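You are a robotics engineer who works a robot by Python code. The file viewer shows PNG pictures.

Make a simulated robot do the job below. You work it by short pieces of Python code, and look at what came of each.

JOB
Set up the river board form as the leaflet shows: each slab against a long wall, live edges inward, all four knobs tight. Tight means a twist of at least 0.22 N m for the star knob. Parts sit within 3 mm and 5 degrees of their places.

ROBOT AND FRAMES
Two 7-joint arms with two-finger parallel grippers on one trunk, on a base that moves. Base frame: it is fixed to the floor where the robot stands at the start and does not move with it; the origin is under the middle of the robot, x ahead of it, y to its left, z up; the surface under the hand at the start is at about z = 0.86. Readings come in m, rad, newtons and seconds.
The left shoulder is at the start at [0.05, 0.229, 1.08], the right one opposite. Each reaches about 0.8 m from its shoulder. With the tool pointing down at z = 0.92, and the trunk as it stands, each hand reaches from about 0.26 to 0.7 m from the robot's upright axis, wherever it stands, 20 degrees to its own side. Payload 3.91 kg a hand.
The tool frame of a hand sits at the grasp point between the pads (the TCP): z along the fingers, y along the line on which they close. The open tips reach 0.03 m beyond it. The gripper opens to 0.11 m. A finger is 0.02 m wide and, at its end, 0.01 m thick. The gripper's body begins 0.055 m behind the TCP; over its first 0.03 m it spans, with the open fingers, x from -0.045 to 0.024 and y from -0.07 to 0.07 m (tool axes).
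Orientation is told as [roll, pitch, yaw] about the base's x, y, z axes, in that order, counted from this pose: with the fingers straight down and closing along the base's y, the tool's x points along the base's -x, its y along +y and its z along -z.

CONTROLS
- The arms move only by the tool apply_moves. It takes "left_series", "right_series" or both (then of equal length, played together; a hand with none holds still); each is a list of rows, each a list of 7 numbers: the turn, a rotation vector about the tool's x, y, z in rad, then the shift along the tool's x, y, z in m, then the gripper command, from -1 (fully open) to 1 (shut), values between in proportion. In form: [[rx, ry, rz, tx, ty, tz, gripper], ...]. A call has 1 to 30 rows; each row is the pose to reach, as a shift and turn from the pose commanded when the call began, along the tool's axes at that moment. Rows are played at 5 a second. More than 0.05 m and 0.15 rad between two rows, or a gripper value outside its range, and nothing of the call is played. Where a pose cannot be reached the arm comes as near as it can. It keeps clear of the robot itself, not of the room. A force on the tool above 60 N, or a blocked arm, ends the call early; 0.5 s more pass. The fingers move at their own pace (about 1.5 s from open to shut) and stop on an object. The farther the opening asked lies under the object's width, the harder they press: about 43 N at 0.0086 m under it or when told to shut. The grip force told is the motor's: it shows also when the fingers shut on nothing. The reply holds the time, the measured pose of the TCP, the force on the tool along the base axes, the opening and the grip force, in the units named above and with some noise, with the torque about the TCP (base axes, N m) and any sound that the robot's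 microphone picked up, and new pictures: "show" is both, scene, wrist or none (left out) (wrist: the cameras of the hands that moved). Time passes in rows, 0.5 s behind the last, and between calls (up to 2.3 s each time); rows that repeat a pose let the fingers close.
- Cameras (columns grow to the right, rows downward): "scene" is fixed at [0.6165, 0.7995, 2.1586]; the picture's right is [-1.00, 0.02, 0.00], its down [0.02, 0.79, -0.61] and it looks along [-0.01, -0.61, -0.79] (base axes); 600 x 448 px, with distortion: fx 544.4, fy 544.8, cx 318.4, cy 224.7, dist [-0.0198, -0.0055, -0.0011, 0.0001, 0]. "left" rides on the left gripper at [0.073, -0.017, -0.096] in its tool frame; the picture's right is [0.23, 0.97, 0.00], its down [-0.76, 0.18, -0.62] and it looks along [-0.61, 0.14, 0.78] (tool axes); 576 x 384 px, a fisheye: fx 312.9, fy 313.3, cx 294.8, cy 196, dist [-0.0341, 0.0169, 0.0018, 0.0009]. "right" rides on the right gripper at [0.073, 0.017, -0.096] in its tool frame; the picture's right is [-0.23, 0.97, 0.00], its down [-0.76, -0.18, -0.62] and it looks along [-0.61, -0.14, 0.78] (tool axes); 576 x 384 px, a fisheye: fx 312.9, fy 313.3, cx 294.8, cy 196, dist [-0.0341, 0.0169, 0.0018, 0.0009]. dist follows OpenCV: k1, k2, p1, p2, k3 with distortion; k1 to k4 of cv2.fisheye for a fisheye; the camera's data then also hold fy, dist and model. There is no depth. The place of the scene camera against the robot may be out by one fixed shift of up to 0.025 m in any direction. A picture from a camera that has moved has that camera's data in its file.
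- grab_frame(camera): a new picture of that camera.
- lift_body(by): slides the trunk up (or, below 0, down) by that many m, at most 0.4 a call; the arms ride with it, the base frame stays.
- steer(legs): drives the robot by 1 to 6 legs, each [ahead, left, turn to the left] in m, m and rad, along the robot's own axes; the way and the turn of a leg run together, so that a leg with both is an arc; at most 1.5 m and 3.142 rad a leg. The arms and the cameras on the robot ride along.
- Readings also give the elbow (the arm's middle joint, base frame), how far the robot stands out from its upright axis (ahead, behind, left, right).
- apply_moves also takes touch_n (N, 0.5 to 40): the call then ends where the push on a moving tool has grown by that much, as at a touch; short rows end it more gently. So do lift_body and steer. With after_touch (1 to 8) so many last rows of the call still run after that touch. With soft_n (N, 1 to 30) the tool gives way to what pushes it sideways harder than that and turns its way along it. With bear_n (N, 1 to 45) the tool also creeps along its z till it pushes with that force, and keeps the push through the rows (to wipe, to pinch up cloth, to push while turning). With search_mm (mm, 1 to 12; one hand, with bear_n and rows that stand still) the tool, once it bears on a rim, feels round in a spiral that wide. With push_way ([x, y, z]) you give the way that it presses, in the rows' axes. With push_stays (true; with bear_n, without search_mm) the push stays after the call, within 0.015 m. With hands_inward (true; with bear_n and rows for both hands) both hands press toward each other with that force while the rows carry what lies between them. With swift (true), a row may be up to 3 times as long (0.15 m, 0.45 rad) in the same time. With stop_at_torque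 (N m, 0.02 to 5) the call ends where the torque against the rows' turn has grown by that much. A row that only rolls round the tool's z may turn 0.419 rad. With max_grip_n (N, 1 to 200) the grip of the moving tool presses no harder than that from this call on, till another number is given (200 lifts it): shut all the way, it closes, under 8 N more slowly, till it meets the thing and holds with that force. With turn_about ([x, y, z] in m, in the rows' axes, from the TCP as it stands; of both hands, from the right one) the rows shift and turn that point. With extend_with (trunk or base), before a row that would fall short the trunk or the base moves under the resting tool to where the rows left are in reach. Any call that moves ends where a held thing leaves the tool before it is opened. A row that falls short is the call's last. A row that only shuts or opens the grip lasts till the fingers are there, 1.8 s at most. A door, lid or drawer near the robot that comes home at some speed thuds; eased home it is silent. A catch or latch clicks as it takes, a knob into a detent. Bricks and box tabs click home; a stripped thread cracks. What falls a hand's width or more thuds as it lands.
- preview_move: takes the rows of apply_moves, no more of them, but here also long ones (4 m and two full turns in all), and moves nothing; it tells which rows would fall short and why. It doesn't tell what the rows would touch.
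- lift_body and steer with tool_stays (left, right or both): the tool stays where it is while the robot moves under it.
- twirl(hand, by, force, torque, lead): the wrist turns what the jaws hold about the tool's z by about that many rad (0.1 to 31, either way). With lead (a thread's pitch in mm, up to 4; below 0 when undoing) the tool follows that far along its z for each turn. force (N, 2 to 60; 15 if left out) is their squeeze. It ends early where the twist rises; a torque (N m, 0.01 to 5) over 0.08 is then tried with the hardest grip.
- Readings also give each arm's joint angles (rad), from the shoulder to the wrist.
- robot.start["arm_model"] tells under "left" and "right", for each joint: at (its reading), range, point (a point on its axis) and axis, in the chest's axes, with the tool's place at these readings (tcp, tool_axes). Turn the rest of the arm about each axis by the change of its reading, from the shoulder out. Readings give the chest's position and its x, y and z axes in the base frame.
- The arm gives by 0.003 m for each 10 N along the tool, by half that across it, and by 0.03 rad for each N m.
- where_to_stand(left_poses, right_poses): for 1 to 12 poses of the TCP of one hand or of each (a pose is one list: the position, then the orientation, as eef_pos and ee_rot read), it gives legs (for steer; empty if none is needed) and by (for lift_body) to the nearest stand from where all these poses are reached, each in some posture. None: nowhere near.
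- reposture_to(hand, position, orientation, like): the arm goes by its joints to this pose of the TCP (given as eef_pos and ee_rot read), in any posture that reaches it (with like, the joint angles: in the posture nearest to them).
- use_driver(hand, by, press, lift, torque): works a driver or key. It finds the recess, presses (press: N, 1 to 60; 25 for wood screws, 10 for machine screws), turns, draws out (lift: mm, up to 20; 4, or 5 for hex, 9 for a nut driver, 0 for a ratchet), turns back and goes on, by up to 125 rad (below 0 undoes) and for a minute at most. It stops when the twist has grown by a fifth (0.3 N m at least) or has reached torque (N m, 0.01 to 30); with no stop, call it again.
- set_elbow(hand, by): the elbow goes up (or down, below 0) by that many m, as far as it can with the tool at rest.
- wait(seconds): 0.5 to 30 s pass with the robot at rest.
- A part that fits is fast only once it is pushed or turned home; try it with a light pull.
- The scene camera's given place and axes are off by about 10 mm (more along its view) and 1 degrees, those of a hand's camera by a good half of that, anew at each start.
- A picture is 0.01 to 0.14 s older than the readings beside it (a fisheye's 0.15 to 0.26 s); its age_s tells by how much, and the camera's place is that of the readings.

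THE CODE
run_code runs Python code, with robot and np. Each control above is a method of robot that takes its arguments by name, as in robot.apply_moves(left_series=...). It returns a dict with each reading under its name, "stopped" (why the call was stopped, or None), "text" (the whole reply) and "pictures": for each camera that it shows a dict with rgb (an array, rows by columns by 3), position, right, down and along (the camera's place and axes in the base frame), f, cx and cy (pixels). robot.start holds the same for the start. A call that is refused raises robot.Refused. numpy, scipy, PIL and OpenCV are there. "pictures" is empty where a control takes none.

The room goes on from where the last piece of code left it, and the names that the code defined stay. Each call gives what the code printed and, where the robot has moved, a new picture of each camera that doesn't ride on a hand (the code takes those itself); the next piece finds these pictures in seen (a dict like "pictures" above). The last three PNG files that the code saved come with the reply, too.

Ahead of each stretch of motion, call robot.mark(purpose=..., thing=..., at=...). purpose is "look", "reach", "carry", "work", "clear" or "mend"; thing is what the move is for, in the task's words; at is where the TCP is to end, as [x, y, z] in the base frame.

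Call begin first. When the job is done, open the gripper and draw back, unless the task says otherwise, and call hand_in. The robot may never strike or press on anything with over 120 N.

Request:
begin()

```text
The code runs in /workdir/runs/start0.
t: 0.0
left_eef_pos: [0.4576, 0.246, 1.1072]
left_ee_rot: [0.0, 0.002, 0.001]
left_force: [-0.3, 0.5, 0.7]
left_ft_torque: [-0.03, -0.03, -0.04]
left_gripper_width: 0.1099
left_gripper_force: 0.1
left_joint angles: [1.934, 0.796, -1.384, 1.557, -1.299, 2.011, -2.292]
left_elbow: [0.2638, 0.4347, 1.1639]
right_eef_pos: [0.3952, -0.1341, 1.0424]
right_ee_rot: [-0.001, 0.002, 0.0]
right_force: [-0.6, -0.3, -1.0]
right_ft_torque: [-0.02, 0.01, 0.0]
right_gripper_width: 0.11
right_gripper_force: 0.0
right_joint angles: [1.616, 0.613, -1.117, 1.899, -1.367, 2.011, -1.803]
right_elbow: [0.3131, -0.3958, 1.0994]
trunk travel left (down, up): [-0.3, 0.203]
robot x, y, heading: [-0.0007, 0.0016, -0.001]
stands out: [0.505, 0.295, 0.504, 0.461]
chest position: [0.0005, -0.0, 1.0802]
chest axes: [[1.0, 0.0, 0.0], [0.0, 1.0, 0.0], [0.0, 0.0, 1.0]]
at 0 s; pictures: scene
```

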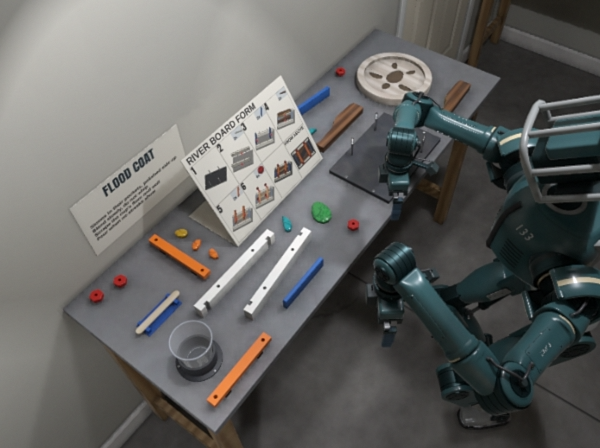

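```python
from PIL import Image
import cv2, json
print(robot.start.keys())
for c in ['scene','left','right']:
    r=robot.grab_frame(camera=c)
    p=r['pictures'][c]
    print(c,{k:v for k,v in p.items() if k!='rgb'})
    im=Image.fromarray(p['rgb'])
    im.resize((im.width*2,im.height*2),Image.LANCZOS).save(f'{c}.png')
print(robot.start['arm_model'])
print(robot.start['text'])
```

```text
dict_keys(['stopped', 'text', 't', 'left_eef_pos', 'left_ee_rot', 'left_force', 'left_ft_torque', 'left_gripper_width', 'left_gripper_force', 'left_joint angles', 'left_elbow', 'right_eef_pos', 'right_ee_rot', 'right_force', 'right_ft_torque', 'right_gripper_width', 'right_gripper_force', 'right_joint angles', 'right_elbow', 'trunk travel left (down, up)', 'robot x, y, heading', 'stands out', 'chest position', 'chest axes', 'pictures', 'arm_model'])
scene {'position': array([0.6165, 0.7995, 2.1586]), 'right': array([-0.9997,  0.0228,  0.    ]), 'down': array([ 0.018 ,  0.7919, -0.6104]), 'along': array([-0.0139, -0.6102, -0.7921]), 'f': 544.4, 'cx': 318.4, 'cy': 224.7, 'fy': 544.8, 'dist': array([-0.0198, -0.0055, -0.0011,  0.0001,  0.    ]), 'model': 'radial', 'age_s': 0.069}
left {'position': array([0.3841, 0.2305, 1.2035]), 'right': array([-2.292e-01,  9.734e-01, -7.000e-04]), 'down': array([0.7614, 0.1798, 0.6229]), 'along': array([ 0.6064,  0.1422, -0.7823]), 'f': 312.9, 'cx': 294.8, 'cy': 196.0, 'fy': 313.3, 'dist': array([-0.0341,  0.0169,  0.0018,  0.0009]), 'model': 'fisheye', 'age_s': 0.206}
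right {'position': array([ 0.3218, -0.1171,  1.1376]), 'right': array([ 2.283e-01,  9.736e-01, -1.000e-04]), 'down': array([ 0.762 , -0.1786,  0.6224]), 'along': array([ 0.6059, -0.1422, -0.7827]), 'f': 312.9, 'cx': 294.8, 'cy': 196.0, 'fy': 313.3, 'dist': array([-0.0341,  0.0169,  0.0018,  0.0009]), 'model': 'fisheye', 'age_s': 0.22}
{'left': {'at': [1.93348, 0.79517, -1.3844, 1.55753, -1.29905, 2.00992, -2.29232], 'range': [[-1.15192, 2.96706], [-0.40143, 2.56563], [-2.56563, 2.56563], [0.03491, 2.51327], [-2.86234, 2.86234], [-2.00713, 2.00713], [-3.00197, 3.00197]], 'point': [[0.05, 0.1646, 0.0], [0.05, 0.229, 0.0], [0.1109, 0.2954, 0.0231], [0.2647, 0.4366, 0.0854], [0.3352, 0.3859, 0.1311], [0.4573, 0.2475, 0.2179], [0.4573, 0.2474, 0.1629]], 'axis': [[0.0, -1.0, 0.0], [-0.3547, 0.0, 0.935], [-0.6547, -0.714, -0.2484], [0.4723, -0.1298, -0.8718], [-0.5988, 0.6785, -0.4254], [0.7498, 0.6616, -0.0002], [0.0, 0.0004, 1.0]], 'slides': [False, False, False, False, False, False, False], 'tcp': [0.4573, 0.2474, 0.0279], 'tool_axes': [[-1.0, -0.0015, 0.0], [-0.0015, 1.0, -0.0004], [0.0, -0.0004, -1.0]]}, 'right': {'at': [1.61617, 0.61331, -1.11666, 1.89822, -1.36624, 2.00992, -1.8024], 'range': [[-1.15192, 2.96706], [-0.40143, 2.56563], [-2.56563, 2.56563], [0.03491, 2.51327], [-2.86234, 2.86234], [-2.00713, 2.00713], [-3.00197, 3.00197]], 'point': [[0.05, -0.1646, 0.0], [0.05, -0.229, 0.0], [0.126, -0.2825, 0.0035], [0.3132, -0.3927, 0.0208], [0.3518, -0.3143, 0.0652], [0.3941, -0.1346, 0.152], [0.3941, -0.1346, 0.097]], 'axis': [[0.0, -1.0, 0.0], [0.0454, 0.0, -0.999], [0.8169, -0.5756, 0.0371], [-0.2931, -0.3587, 0.8863], [0.2077, 0.8809, 0.4252], [-0.9733, 0.2294, 0.0001], [-0.0001, 0.0001, -1.0]], 'slides': [False, False, False, False, False, False, False], 'tcp': [0.3941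, -0.1346, -0.038], 'tool_axes': [[-1.0, -0.0002, 0.0001], [-0.0002, 1.0, 0.0001], [-0.0001, 0.0001, -1.0]]}}
t: 0.0
left_eef_pos: [0.4576, 0.246, 1.1072]
left_ee_rot: [0.0, 0.002, 0.001]
left_force: [-0.3, 0.5, 0.7]
left_ft_torque: [-0.03, -0.03, -0.04]
left_gripper_width: 0.1099
left_gripper_force: 0.1
left_joint angles: [1.934, 0.796, -1.384, 1.557, -1.299, 2.011, -2.292]
left_elbow: [0.2638, 0.4347, 1.1639]
right_eef_pos: [0.3952, -0.1341, 1.0424]
right_ee_rot: [-0.001, 0.002, 0.0]
right_force: [-0.6, -0.3, -1.0]
right_ft_torque: [-0.02, 0.01, 0.0]
right_gripper_width: 0.11
right_gripper_force: 0.0
right_joint angles: [1.616, 0.613, -1.117, 1.899, -1.367, 2.011, -1.803]
right_elbow: [0.3131, -0.3958, 1.0994]
trunk travel left (down, up): [-0.3, 0.203]
robot x, y, heading: [-0.0007, 0.0016, -0.001]
stands out: [0.505, 0.295, 0.504, 0.461]
chest position: [0.0005, -0.0, 1.0802]
chest axes: [[1.0, 0.0, 0.0], [0.0, 1.0, 0.0], [0.0, 0.0, 1.0]]
at 0 s; pictures: scene.png, left.png, right.png
```

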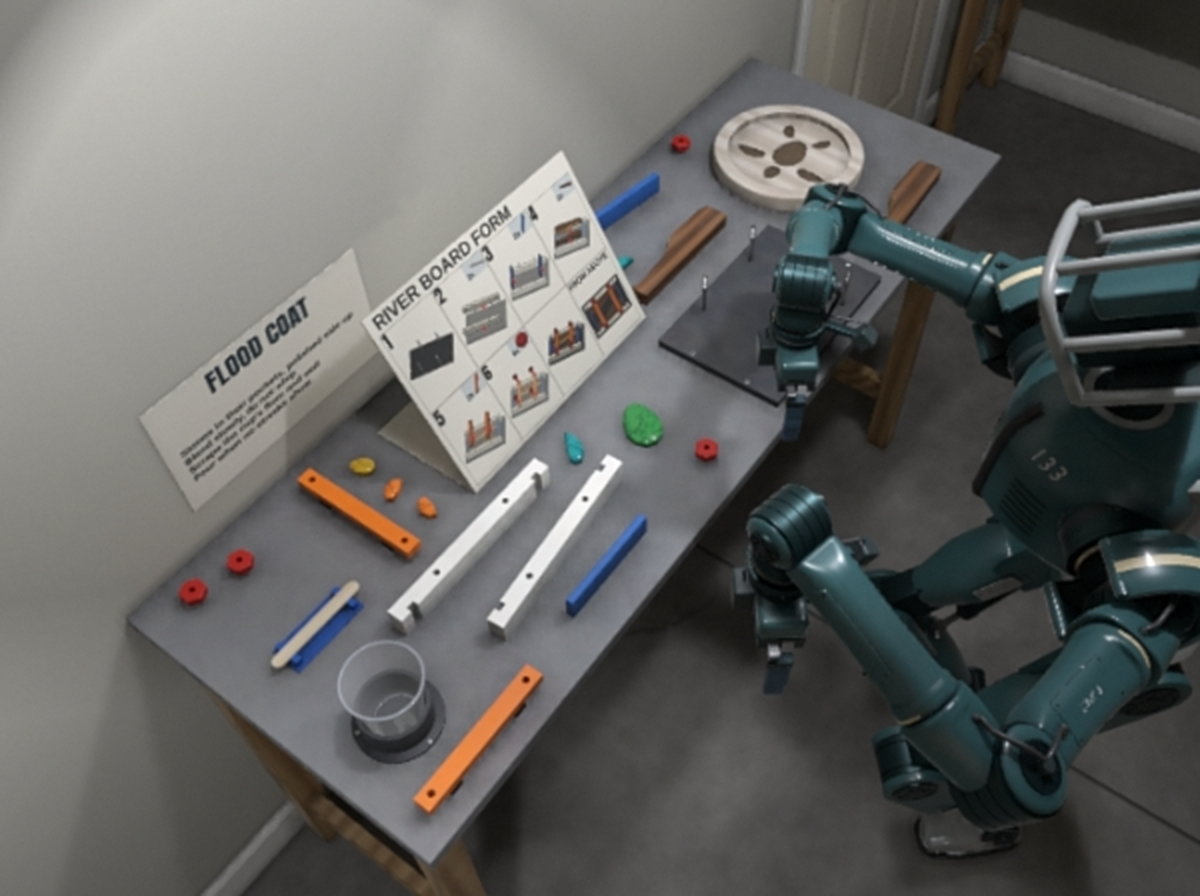

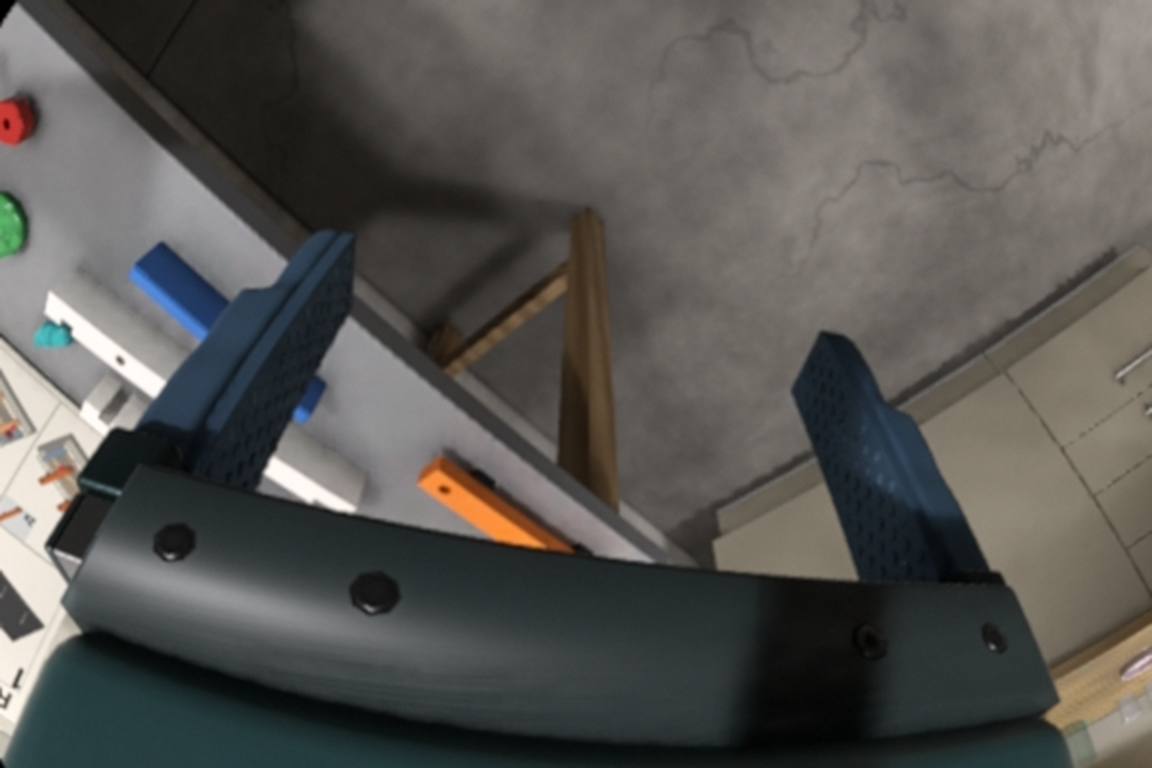

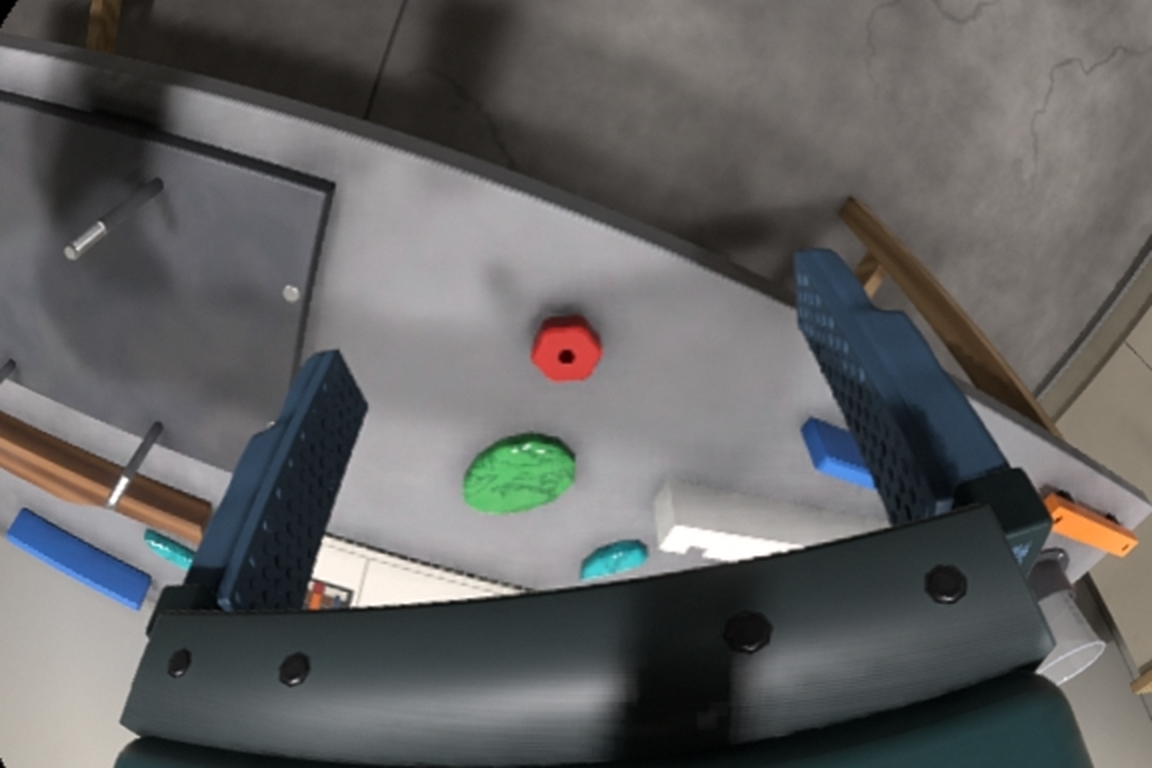

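```python
def grab(c,n=1):
    acc=0
    for i in range(n):
        p=robot.grab_frame(camera=c)['pictures'][c]
        acc=acc+p['rgb'].astype(np.float32)
    p=dict(p); p['rgb']=acc/n
    return p
S0=grab('scene',16)
def save(a,name):
    Image.fromarray(np.clip(a,0,255).astype(np.uint8)).save(name)
src=np.float32([[364,321],[562,151],[646,317],[475,491]])/2
W,H=1400,1000
M=cv2.getPerspectiveTransform(src,np.float32([[0,0],[W,0],[W,H],[0,H]]))
w=cv2.warpPerspective(S0['rgb'],M,(W,H),flags=cv2.INTER_LANCZOS4)
save(w,'leaf.png')
def crop(p,x0,y0,x1,y1,s=4,name='crop.png',gain=1.0):
    a=p['rgb'][y0:y1,x0:x1].astype(np.float32)*gain
    a=cv2.resize(a,None,fx=s,fy=s,interpolation=cv2.INTER_CUBIC)
    save(a,name)
crop(S0,290,20,510,230,5,'c1.png',1.3)
crop(S0,55,190,370,440,4,'c2.png',1.2)
```

```text
at 0 s; pictures: leaf.png, c1.png, c2.png
```

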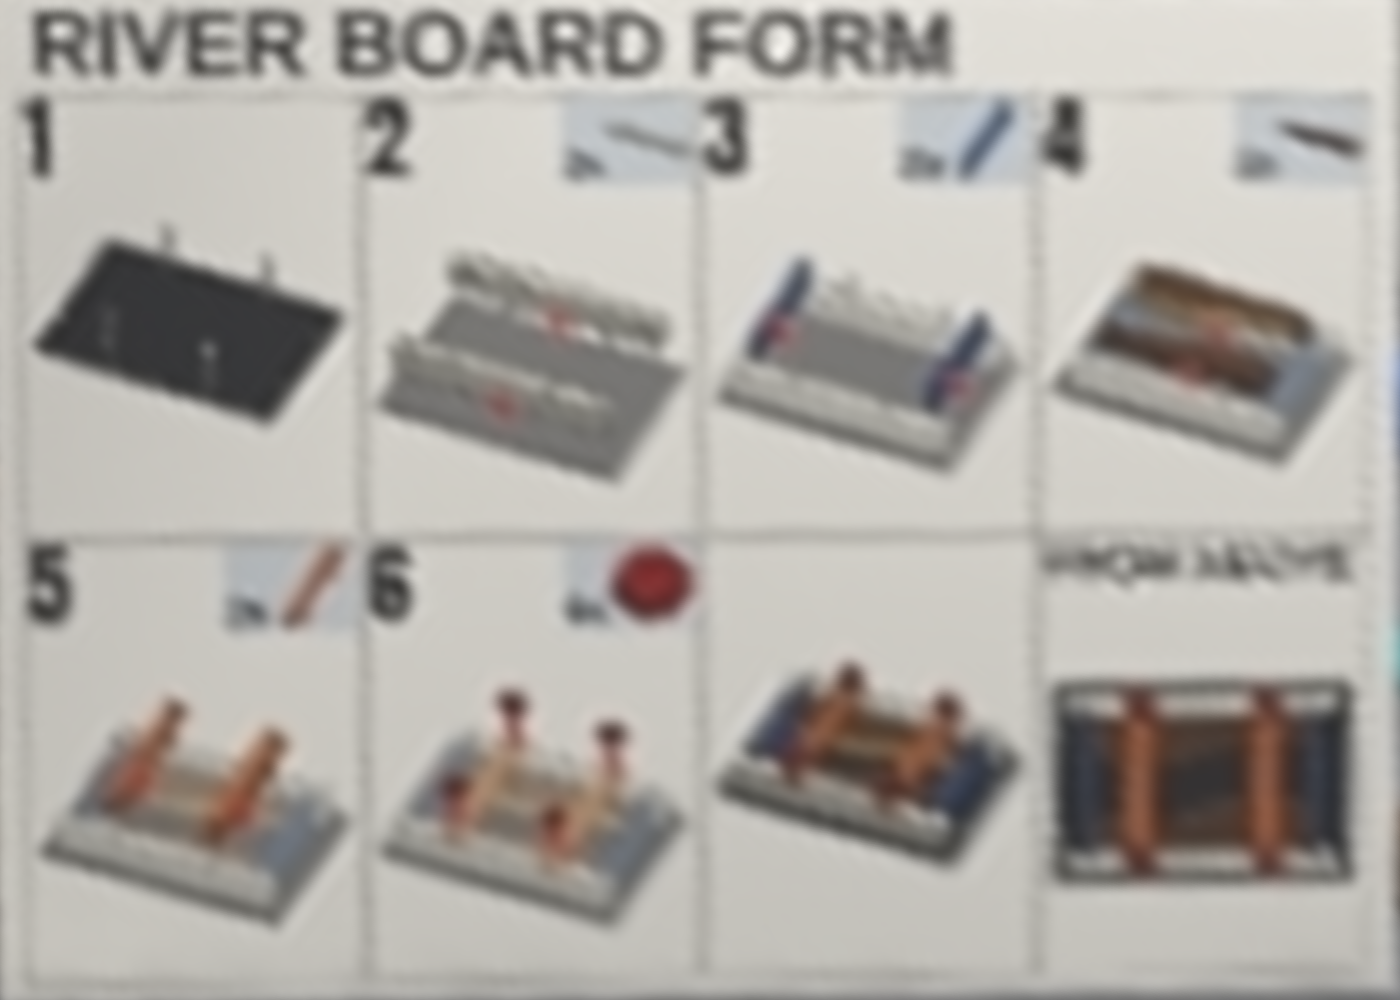

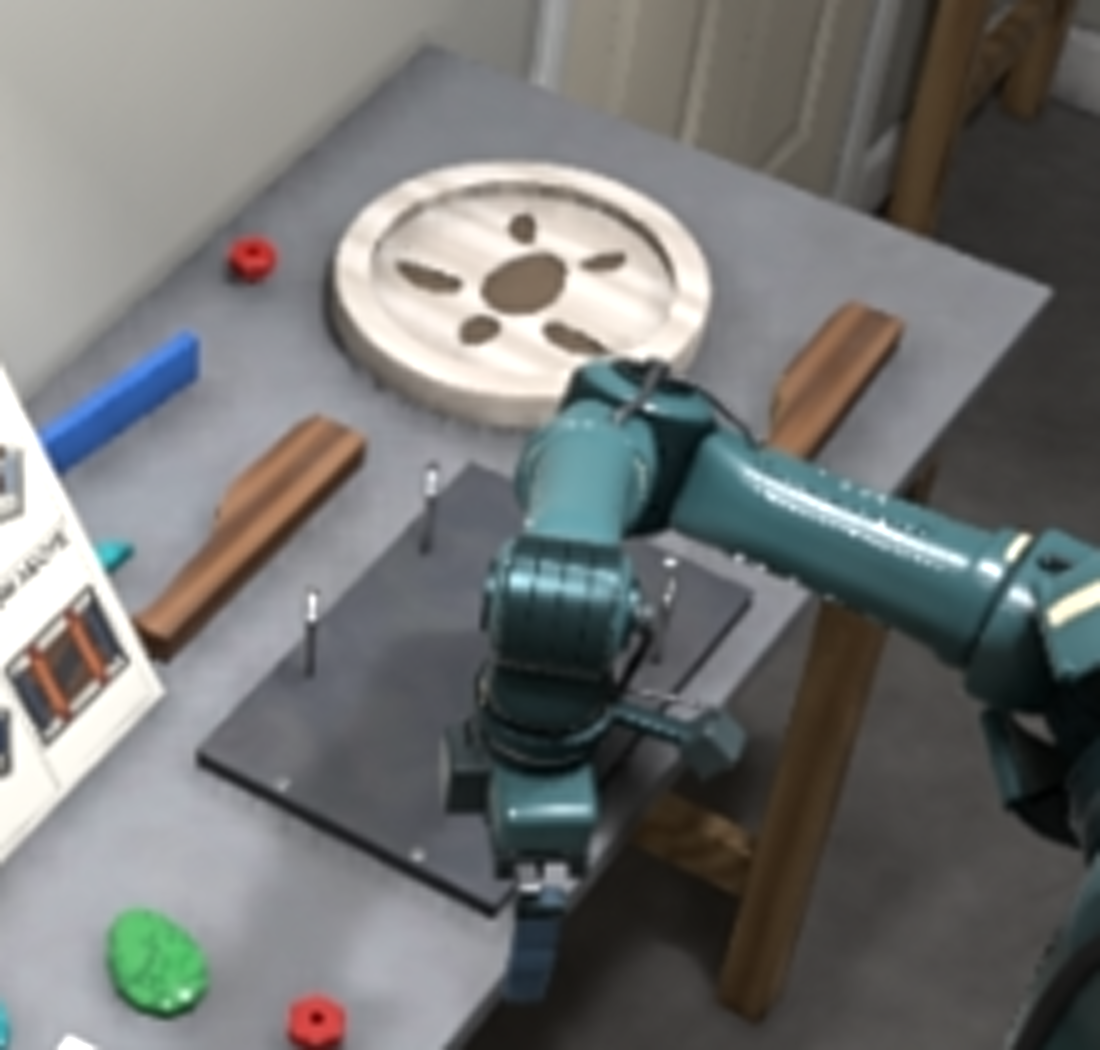

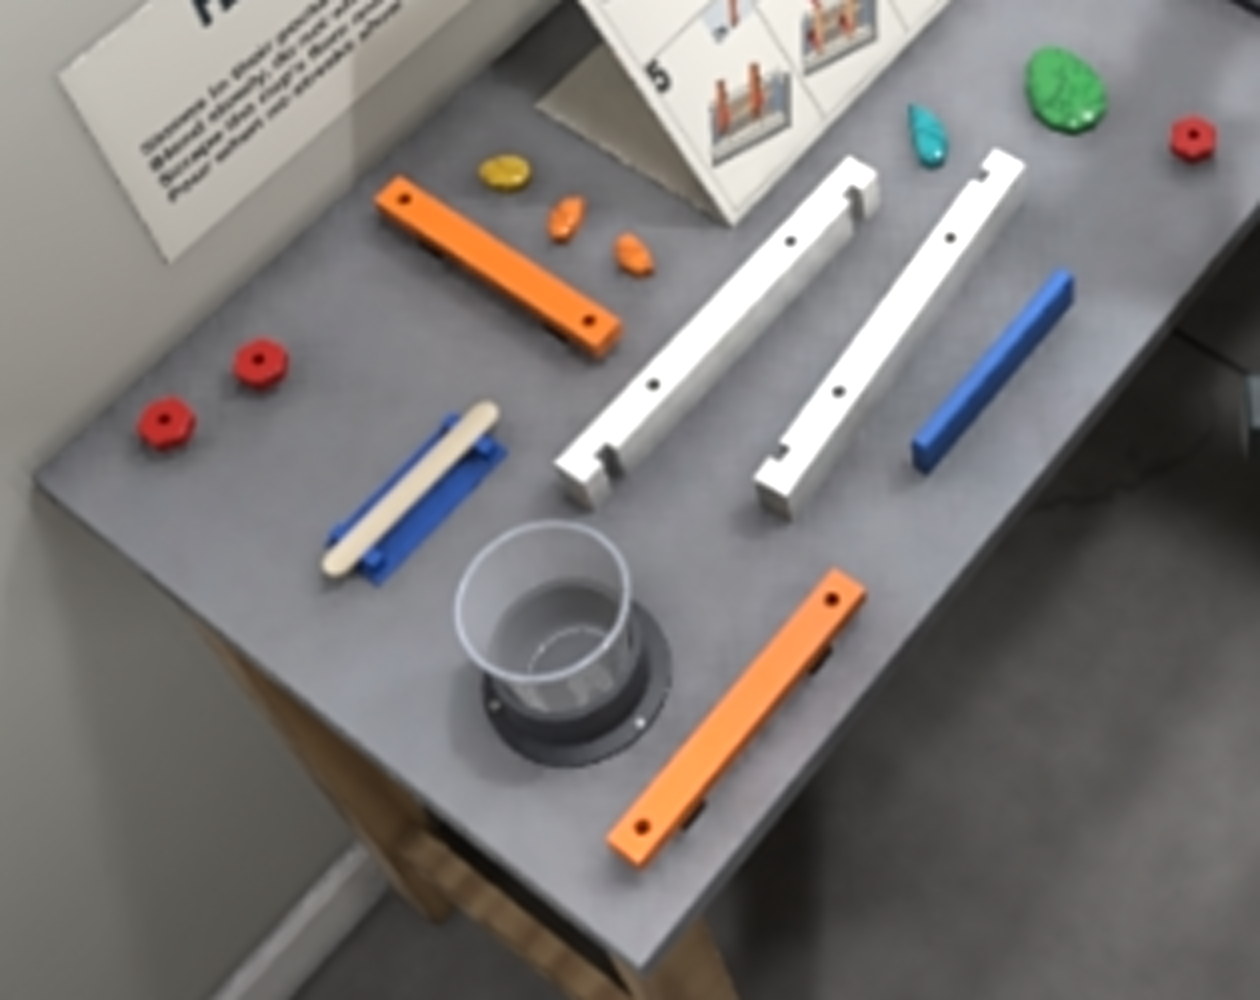

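```python
from scipy.spatial.transform import Rotation as Rot
def camR(p):
    R=np.array([p['right'],p['down'],p['along']],float)
    u,s,vt=np.linalg.svd(R); return u@vt
def proj(p,X):
    X=np.asarray(X,float); sh=X.shape
    c=(X.reshape(-1,3)-p['position'])@camR(p).T
    d=p['dist']
    if p['model']=='fisheye':
        r=np.hypot(c[:,0],c[:,1]); th=np.arctan2(r,c[:,2])
        td=th*(1+d[0]*th**2+d[1]*th**4+d[2]*th**6+d[3]*th**8)
        x=c[:,0]/np.maximum(r,1e-9)*td; y=c[:,1]/np.maximum(r,1e-9)*td
    else:
        a=c[:,0]/c[:,2]; b=c[:,1]/c[:,2]; r2=a*a+b*b
        k=1+d[0]*r2+d[1]*r2**2+d[4]*r2**3
        x=a*k+2*d[2]*a*b+d[3]*(r2+2*a*a); y=b*k+d[2]*(r2+2*b*b)+2*d[3]*a*b
    return np.stack([x*p['f']+p['cx'],y*p['fy']+p['cy']],-1).reshape(sh[:-1]+(2,))
def ray(p,uv):
    uv=np.asarray(uv,float).reshape(-1,2)
    x=(uv[:,0]-p['cx'])/p['f']; y=(uv[:,1]-p['cy'])/p['fy']; d=p['dist']
    if p['model']=='fisheye':
        td=np.hypot(x,y); th=td.copy()
        for i in range(20): th=td/(1+d[0]*th**2+d[1]*th**4+d[2]*th**6+d[3]*th**8)
        s=np.sin(th)/np.maximum(td,1e-9); c=np.stack([x*s,y*s,np.cos(th)],-1)
    else:
        a,b=x.copy(),y.copy()
        for i in range(20):
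            r2=a*a+b*b; k=1+d[0]*r2+d[1]*r2**2+d[4]*r2**3
            a,b=(x-2*d[2]*a*b-d[3]*(r2+2*a*a))/k,(y-d[2]*(r2+2*b*b)-2*d[3]*a*b)/k
        c=np.stack([a,b,np.ones_like(a)],-1); c/=np.linalg.norm(c,axis=1)[:,None]
    return c@camR(p)
def onz(p,uv,z):
    d=ray(p,uv); t=(z-p['position'][2])/d[:,2]
    return (p['position']+d*t[:,None]).squeeze()
def tri(obs):
    A=np.zeros((3,3));b=np.zeros(3)
    for p,uv in obs:
        d=ray(p,uv)[0];P=np.eye(3)-np.outer(d,d);A+=P;b+=P@p['position']
    X=np.linalg.solve(A,b)
    return X,[np.round(proj(p,X)-uv,1) for p,uv in obs]
np.set_printoptions(precision=4,suppress=True,linewidth=160)
z=0.86
for n,uv in dict(FL=(430,865),BL=(128,620),BR=(751,58),FR=(1001,157)).items():
    print(n,onz(S0,np.array(uv)/2-0.25,z))
L0=grab('left',4);R0=grab('right',4)
print(tri([(S0,np.array((706,447))/2-.25),(L0,np.array((7,124))/2-.25),(R0,np.array((567,356))/2-.25)]))
print(tri([(L0,np.array((7,124))/2-.25),(R0,np.array((567,356))/2-.25)]))
print(tri([(S0,np.array((526,679))/2-.25),(L0,np.array((444,490))/2-.25)]))
def top(p,z,c,ang,w,h,res=0.001):
    # picture: up = direction ang, right = ang-90deg
    e1=np.array([np.cos(ang),np.sin(ang)]);e2=np.array([np.sin(ang),-np.cos(ang)])
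    W=int(round(w/res));H=int(round(h/res))
    u,v=np.meshgrid((np.arange(W)-W/2)*res,(np.arange(H)-H/2)*res)
    xy=np.array(c[:2])+u[...,None]*e2-v[...,None]*e1
    X=np.concatenate([xy,np.full(u.shape+(1,),z)],-1)
    m=proj(p,X).astype(np.float32)
    return cv2.remap(p['rgb'].astype(np.float32),m[...,0],m[...,1],cv2.INTER_CUBIC)
a=top(S0,0.86,(0.6,-0.3),0,2.0,1.5,0.0015)
save(a,'top.png')
```

```text
FL [0.8497 0.4054 0.86  ]
BL [1.288  0.0737 0.86  ]
BR [ 0.3328 -1.2275  0.86  ]
FR [-0.1155 -0.8888  0.86  ]
(array([ 0.4943, -0.1725,  0.883 ]), [array([-0.4,  3.7]), array([-5.1,  0.3]), array([-3. ,  1.1])])
(array([ 0.4976, -0.1704,  0.8753]), [array([-0.3,  0.7]), array([ 0.1, -1.1])])
(array([0.7404, 0.1963, 0.8981]), [array([0.9, 2.6]), array([-4.1,  1.7])])
at 0 s; pictures: top.png
```

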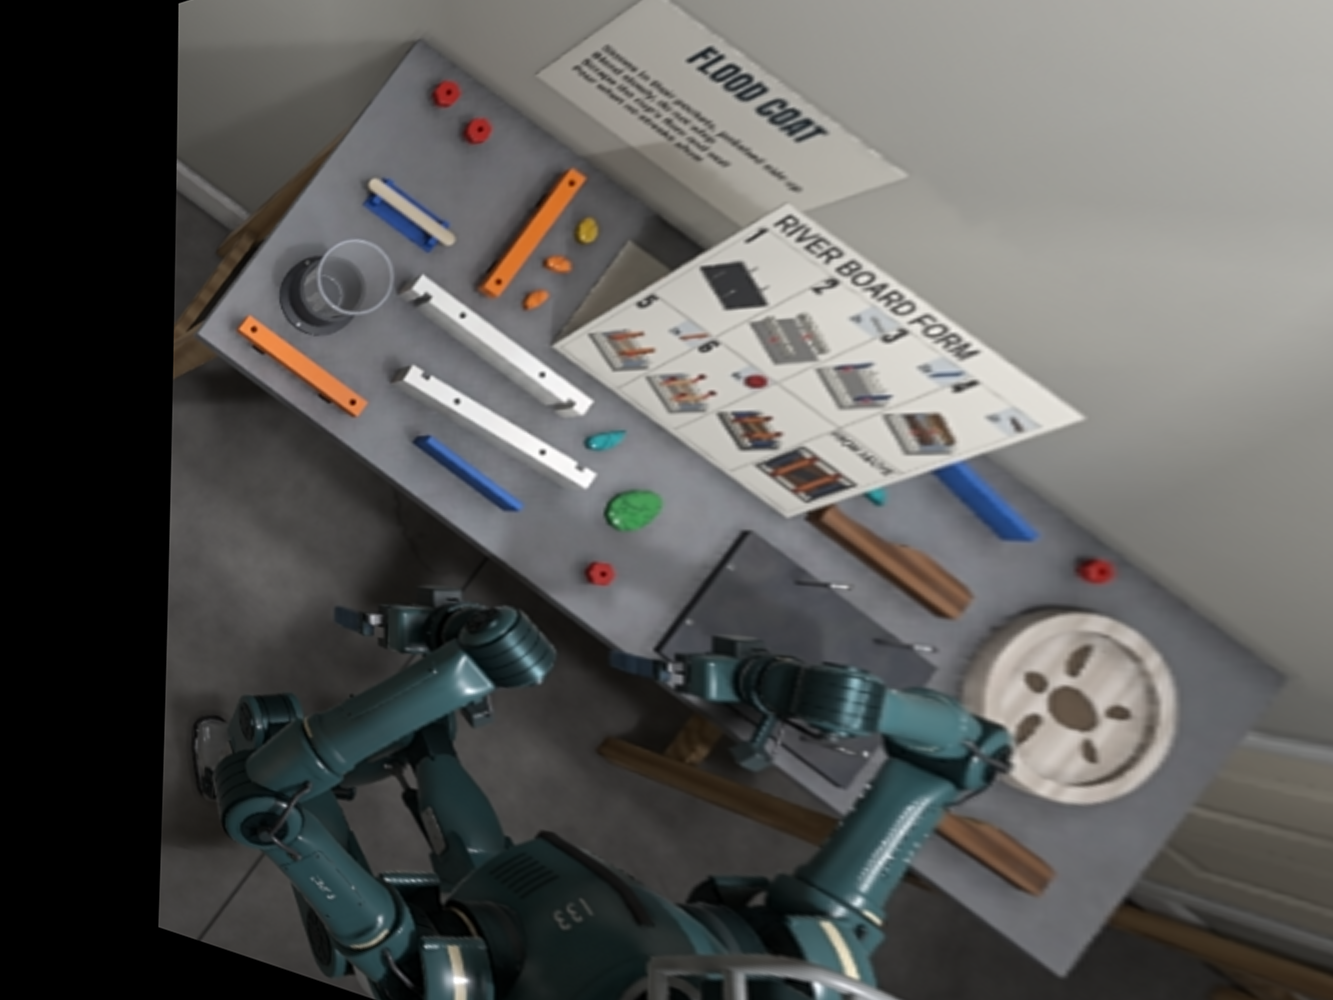

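```python
TH=-0.641
def Rz(t): return np.array([[np.cos(t),-np.sin(t),0],[np.sin(t),np.cos(t),0],[0,0,1.]])
def T2B(x): return np.asarray(x,float)@Rz(TH).T
def B2T(x): return np.asarray(x,float)@Rz(TH)
from PIL import ImageDraw
def tmap(p,z,a0,a1,b0,b1,res=0.001,grid=0.05,name='top.png',gain=1.0,marks=(),gam=1.0):
    c=T2B([(a0+a1)/2,(b0+b1)/2,0])
    img=top(p,z,c,TH,b1-b0,a1-a0,res)*gain
    img=255*(np.clip(img,0,255)/255)**gam
    im=Image.fromarray(np.clip(img,0,255).astype(np.uint8));d=ImageDraw.Draw(im,'RGBA')
    if grid:
        for a in np.arange(np.ceil(a0/grid),np.floor(a1/grid)+1)*grid:
            y=(a1-a)/res;d.line([(0,y),(im.width,y)],fill=(255,255,0,50));d.text((2,y),f'{a:.3f}',fill=(255,255,0,255))
        for b in np.arange(np.ceil(b0/grid),np.floor(b1/grid)+1)*grid:
            x=(b1-b)/res;d.line([(x,0),(x,im.height)],fill=(255,255,0,50));d.text((x+1,2),f'{b:.3f}',fill=(255,255,0,255))
    for m in marks:
        x=(b1-m[1])/res;y=(a1-m[0])/res
        d.line([(x-6,y),(x+6,y)],fill=(0,255,0,255));d.line([(x,y-6),(x,y+6)],fill=(0,255,0,255))
    if name: im.save(name)
    return im
tmap(S0,0.875,0.38,1.05,-0.05,0.9,0.0007,name='m1.png')
tmap(S0,0.875,0.38,1.05,-0.85,0.1,0.0007,name='m2.png',gain=1.3)
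tmap(R0,0.87,0.38,0.85,-0.35,0.4,0.0006,name='m3.png')
print(B2T([0.4576, 0.246, 1.1072]),B2T([0.3952, -0.1341, 1.0424]))
```

```text
[0.2197 0.4708 1.1072] [0.3969 0.1288 1.0424]
at 0 s; pictures: m1.png, m2.png, m3.png
```

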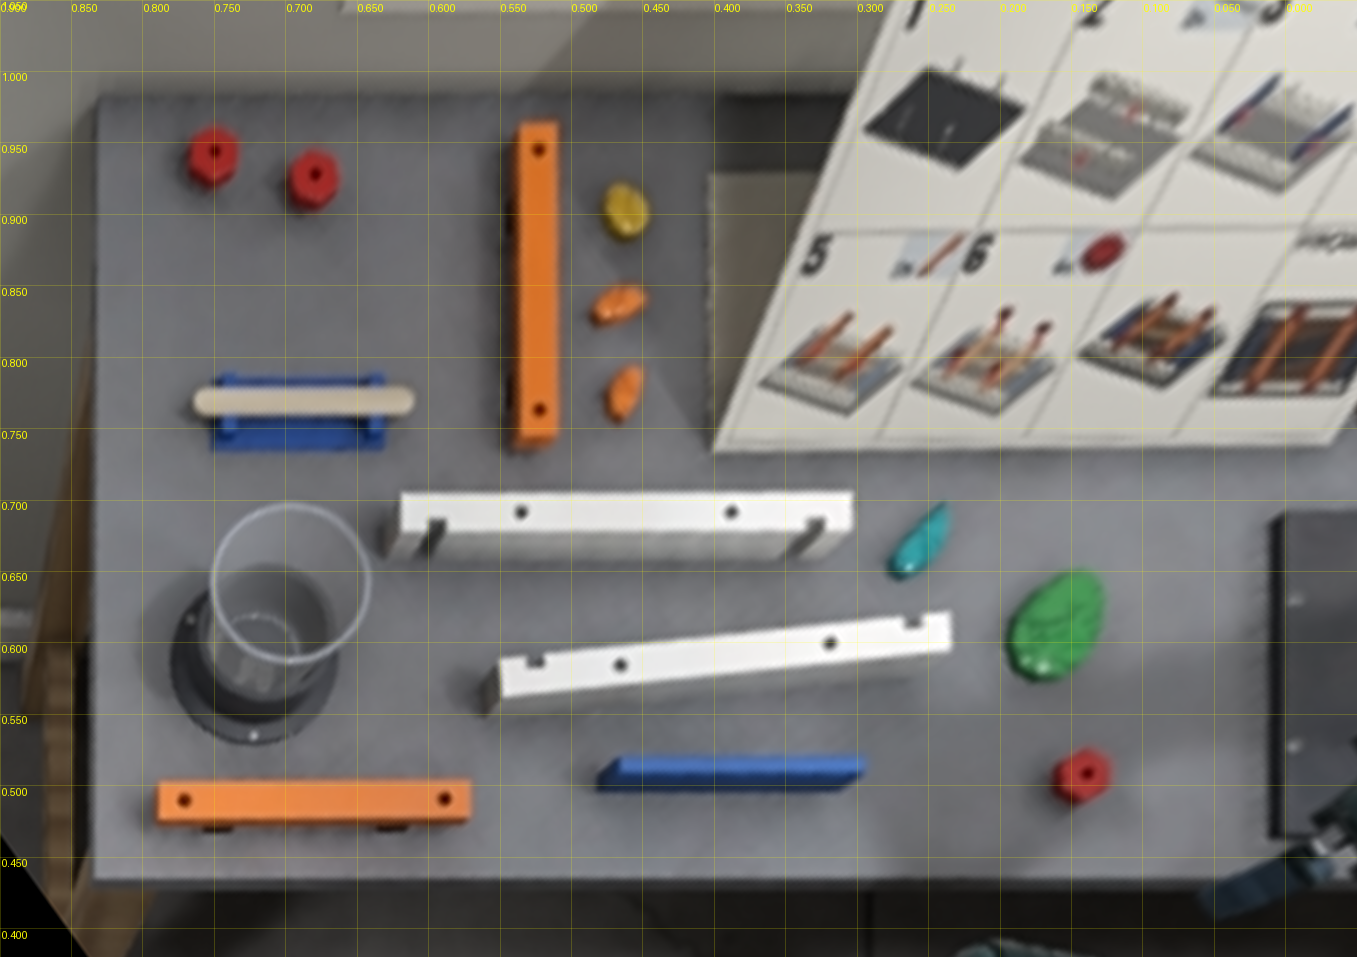

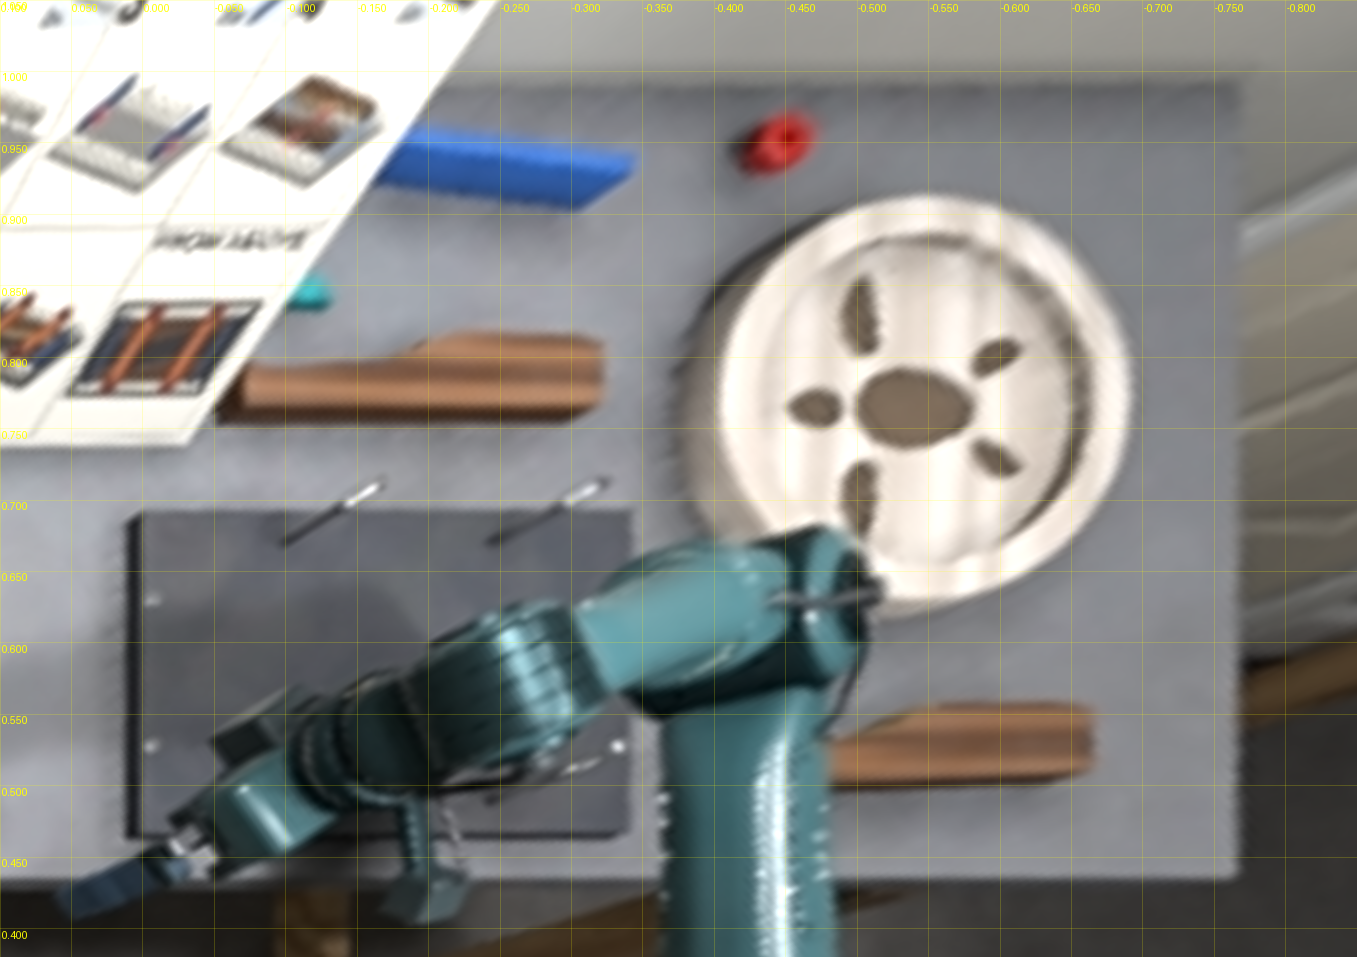

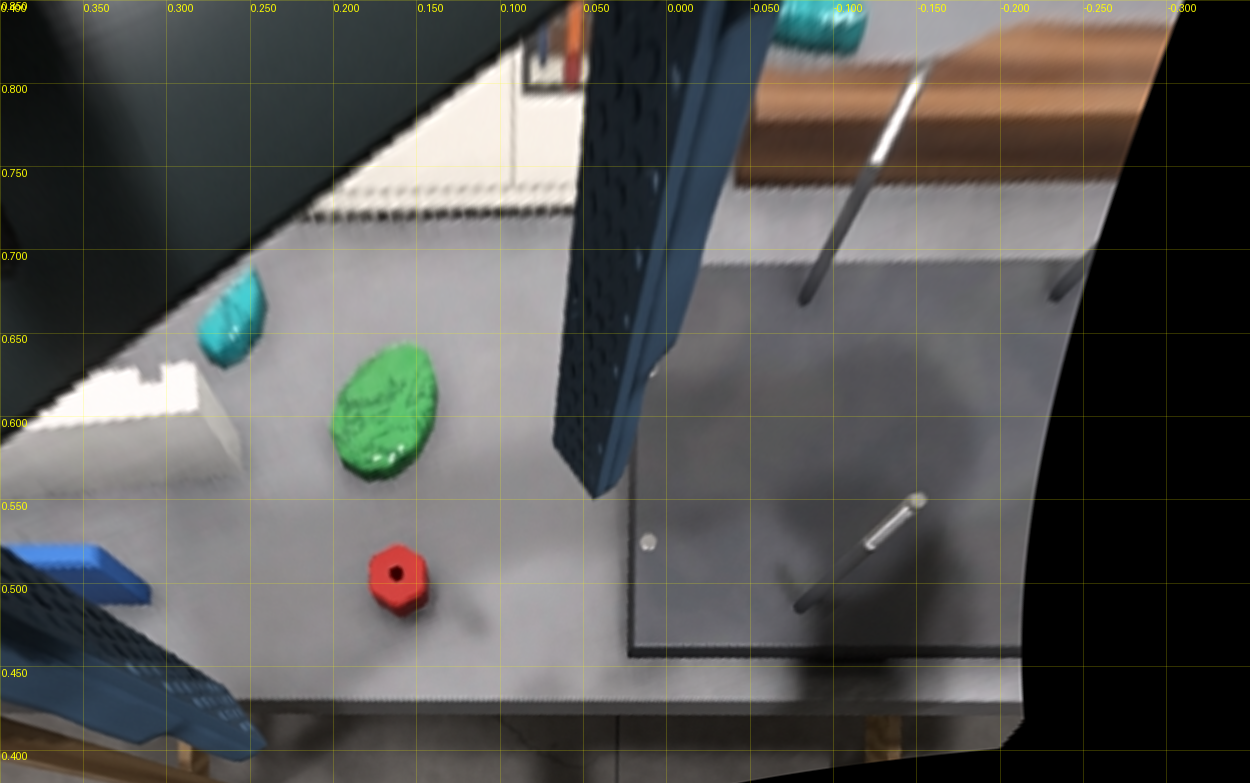

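```python
crop(S0,350,80,600,448,3,'c1.png',1.8)
def P(a,b,z,yawT,pitch=0): 
    x=T2B([a,b,z]); return [float(x[0]),float(x[1]),float(z),0,pitch,float(TH+yawT)]
def wts(l=None,r=None):
    kw={}
    if l: kw['left_poses']=l
    if r: kw['right_poses']=r
    o=robot.where_to_stand(**kw); print(o['text'] if o else o); 
    return o
o=wts(l=[P(0.67,0.49,0.9,-np.pi/2),P(0.57,0.42,0.9,-np.pi/2),P(0.667,-0.153,0.98,-np.pi/2),P(0.485,-0.153,0.9,-np.pi/2)])
print(o)
o=wts(l=[P(0.93,0.77,0.89,0)])
o=wts(r=[P(0.94,-0.42,0.89,0)])
o=wts(r=[P(0.92,-0.21,0.89,np.pi/2)])
```

```text
legs: [[0.15, -0.15, 0.0], [0.0, 0.0, -1.047]]
by: 0.0
{'stopped': None, 'text': 'legs: [[0.15, -0.15, 0.0], [0.0, 0.0, -1.047]]\nby: 0.0', 'legs': [[0.15, -0.15, 0.0], [0.0, 0.0, -1.047]], 'by': 0.0, 'pictures': {}}
legs: [[0.45, 0.225, 0.0], [0.0, 0.0, -1.571]]
by: -0.1
legs: [[0.0, -0.375, 0.0], [0.0, 0.0, 0.524]]
by: -0.1
legs: [[0.15, -0.15, 0.0], [0.0, 0.0, 0.262]]
by: 0.0
at 0 s; pictures: scene, c1.png
```

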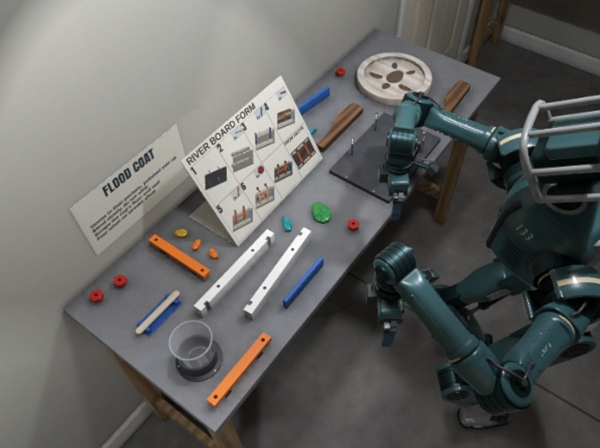

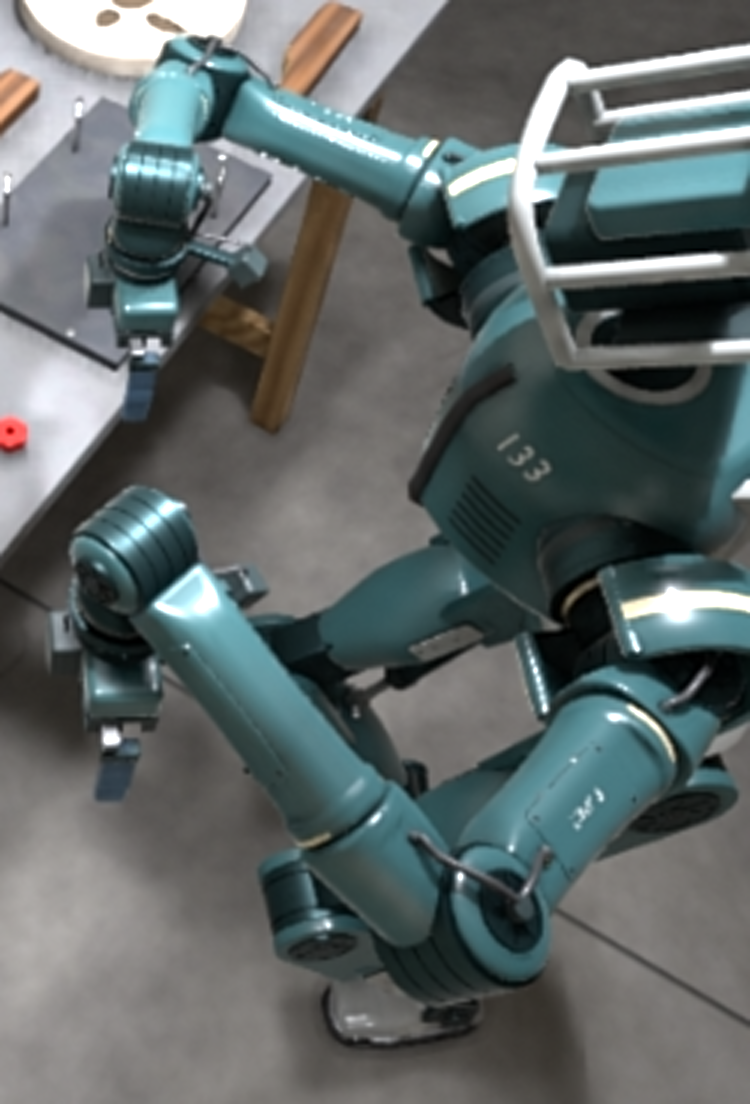

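```python
r=robot.grab_frame(camera='right'); print(r.keys()); print(r['text'])
ps=[robot.grab_frame(camera='right')['pictures']['right'] for i in range(8)]
print(np.array([np.r_[p['position'],p['along']] for p in ps]))
from scipy.optimize import least_squares
AM=robot.start['arm_model']
def fk(h,q):
    m=AM[h];R=np.eye(3);t=np.zeros(3);pts=[]
    for i in range(7):
        ax=np.array(m['axis'][i]);ax=ax/np.linalg.norm(ax);pt=np.array(m['point'][i])
        pts.append(R@pt+t)
        Ri=Rot.from_rotvec(ax*(q[i]-m['at'][i])).as_matrix()
        t=R@(pt-Ri@pt)+t;R=R@Ri
    return R@np.array(m['tcp'])+t,R@np.array(m['tool_axes']).T,np.array(pts)
R00=np.diag([-1.,1,-1])
def RT(yawT,pitch=0,roll=0):  # tool orientation in the table frame
    return Rot.from_euler('xyz',[roll,pitch,yawT]).as_matrix()@R00
def ik(h,pT,RTt,stand,q0=None,cz=1.08):
    Rc=Rz(stand[2]);p=Rc.T@(np.array(pT)-np.array([stand[0],stand[1],cz]));R=Rc.T@RTt
    rg=np.array(AM[h]['range']);q0=np.array(AM[h]['at'] if q0 is None else q0);q0=np.clip(q0,rg[:,0]+1e-3,rg[:,1]-1e-3)
    def f(q):
        a,b,_=fk(h,q);return np.r_[(a-p)*10,Rot.from_matrix(b@R.T).as_rotvec()*2,(q-q0)*0.01]
    s=least_squares(f,q0,bounds=(rg[:,0],rg[:,1]))
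    a,b,pts=fk(h,s.x)
    return s.x,np.linalg.norm(a-p),np.linalg.norm(Rot.from_matrix(b@R.T).as_rotvec()),pts[3]@Rc.T+np.array([stand[0],stand[1],cz])
d90=np.pi/2
for cz in (1.08,1.18):
  st=(0.18,-0.03,0);q=None
  for pT,y in [((0.67,0.49,1.0),d90),((0.67,0.49,0.9),d90),((0.667,0.1,1.0),d90),((0.667,-0.153,0.99),d90),((0.667,-0.153,0.91),d90),((0.57,0.42,0.9),d90),((0.485,-0.153,0.99),d90),((0.485,-0.153,0.91),d90),((0.505,0.41,0.9),d90),((0.576,-0.023,0.95),0)]:
    q,e,er,el=ik('left',pT,RT(y),st,q,cz);print(pT,q.round(2),round(e,4),round(er,3),el.round(2))
  print()
```

```text
dict_keys(['stopped', 'text', 'taken', 'pictures'])
taken
[[ 0.3218 -0.1171  1.1376  0.6059 -0.1422 -0.7827]
 [ 0.3218 -0.1171  1.1376  0.6059 -0.1422 -0.7827]
 [ 0.3218 -0.1171  1.1376  0.6059 -0.1422 -0.7827]
 [ 0.3218 -0.1171  1.1376  0.6059 -0.1422 -0.7827]
 [ 0.3218 -0.1171  1.1376  0.6059 -0.1422 -0.7827]
 [ 0.3218 -0.1171  1.1376  0.6059 -0.1422 -0.7827]
 [ 0.3218 -0.1171  1.1376  0.6059 -0.1422 -0.7827]
 [ 0.3218 -0.1171  1.1376  0.6059 -0.1422 -0.7827]]
(0.67, 0.49, 1.0) [ 1.8   1.12 -1.54  1.11 -1.59  1.82 -1.57] 0.0 0.0 [0.38 0.47 1.11]
(0.67, 0.49, 0.9) [ 1.61  1.17 -1.59  1.19 -1.56  1.59 -1.55] 0.0 0.0 [0.37 0.48 1.08]
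(0.667, 0.1, 1.0) [ 1.8   0.55 -1.55  1.56 -1.37  1.71 -0.54] 0.0 0.0 [0.5  0.34 1.14]
(0.667, -0.153, 0.99) [ 1.79 -0.24 -1.56  0.87 -1.38  1.68 -0.45] 0.0 0.0 [0.52 0.11 1.14]
(0.667, -0.153, 0.91) [ 1.66 -0.22 -1.64  0.94 -1.45  1.55 -0.42] 0.0 0.0 [0.53 0.11 1.1 ]
(0.57, 0.42, 0.9) [ 1.67  1.47 -1.65  1.82 -1.55  1.59 -1.22] 0.0 0.0 [0.28 0.51 1.08]
(0.485, -0.153, 0.99) [ 1.92 -0.11 -1.55  1.64 -1.23  1.53  0.17] 0.0 0.0 [0.52 0.15 1.18]
(0.485, -0.153, 0.91) [ 1.8  -0.12 -1.69  1.69 -1.36  1.4   0.21] 0.0 0.0 [0.53 0.14 1.15]
(0.505, 0.41, 0.9) [ 1.74  1.66 -1.7   2.07 -1.56  1.62 -1.17] 0.0 0.0 [0.22 0.51 1.08]
(0.576, -0.023, 0.95) [ 1.72  0.31 -1.55  1.78 -1.41  1.61 -1.67] 0.0 0.0 [0.53 0.27 1.13]

(0.67, 0.49, 1.0) [ 1.61  1.17 -1.59  1.19 -1.56  1.59 -1.55] 0.0 0.0 [0.37 0.48 1.18]
(0.67, 0.49, 0.9) [ 1.41  1.13 -1.64  1.14 -1.54  1.35 -1.57] 0.0 0.0 [0.38 0.47 1.16]
(0.667, 0.1, 1.0) [ 1.63  0.57 -1.62  1.63 -1.52  1.55 -0.52] 0.0 0.0 [0.5  0.35 1.19]
(0.667, -0.153, 0.99) [ 1.6  -0.21 -1.61  0.95 -1.52  1.55 -0.41] 0.0 0.0 [0.53 0.11 1.19]
(0.667, -0.153, 0.91) [ 1.46 -0.23 -1.7   0.9  -1.59  1.42 -0.43] 0.0 0.0 [0.52 0.11 1.14]
(0.57, 0.42, 0.9) [ 1.46  1.43 -1.73  1.78 -1.64  1.31 -1.21] 0.0 0.0 [0.29 0.5  1.17]
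(0.485, -0.153, 0.99) [ 1.64 -0.12 -1.62  1.69 -1.51  1.5   0.23] 0.0 0.0 [0.53 0.14 1.2 ]
(0.485, -0.153, 0.91) [ 1.51 -0.13 -1.77  1.66 -1.65  1.38  0.23] 0.0 0.0 [0.53 0.14 1.16]
(0.505, 0.41, 0.9) [ 1.47  1.62 -1.78  2.02 -1.7   1.29 -1.15] 0.0 0.0 [0.23 0.51 1.18]
(0.576, -0.023, 0.95) [ 1.56  0.3  -1.68  1.79 -1.61  1.46 -1.65] 0.0 0.0 [0.53 0.27 1.17]
at 0 s; pictures: none, as the robot has not moved
```

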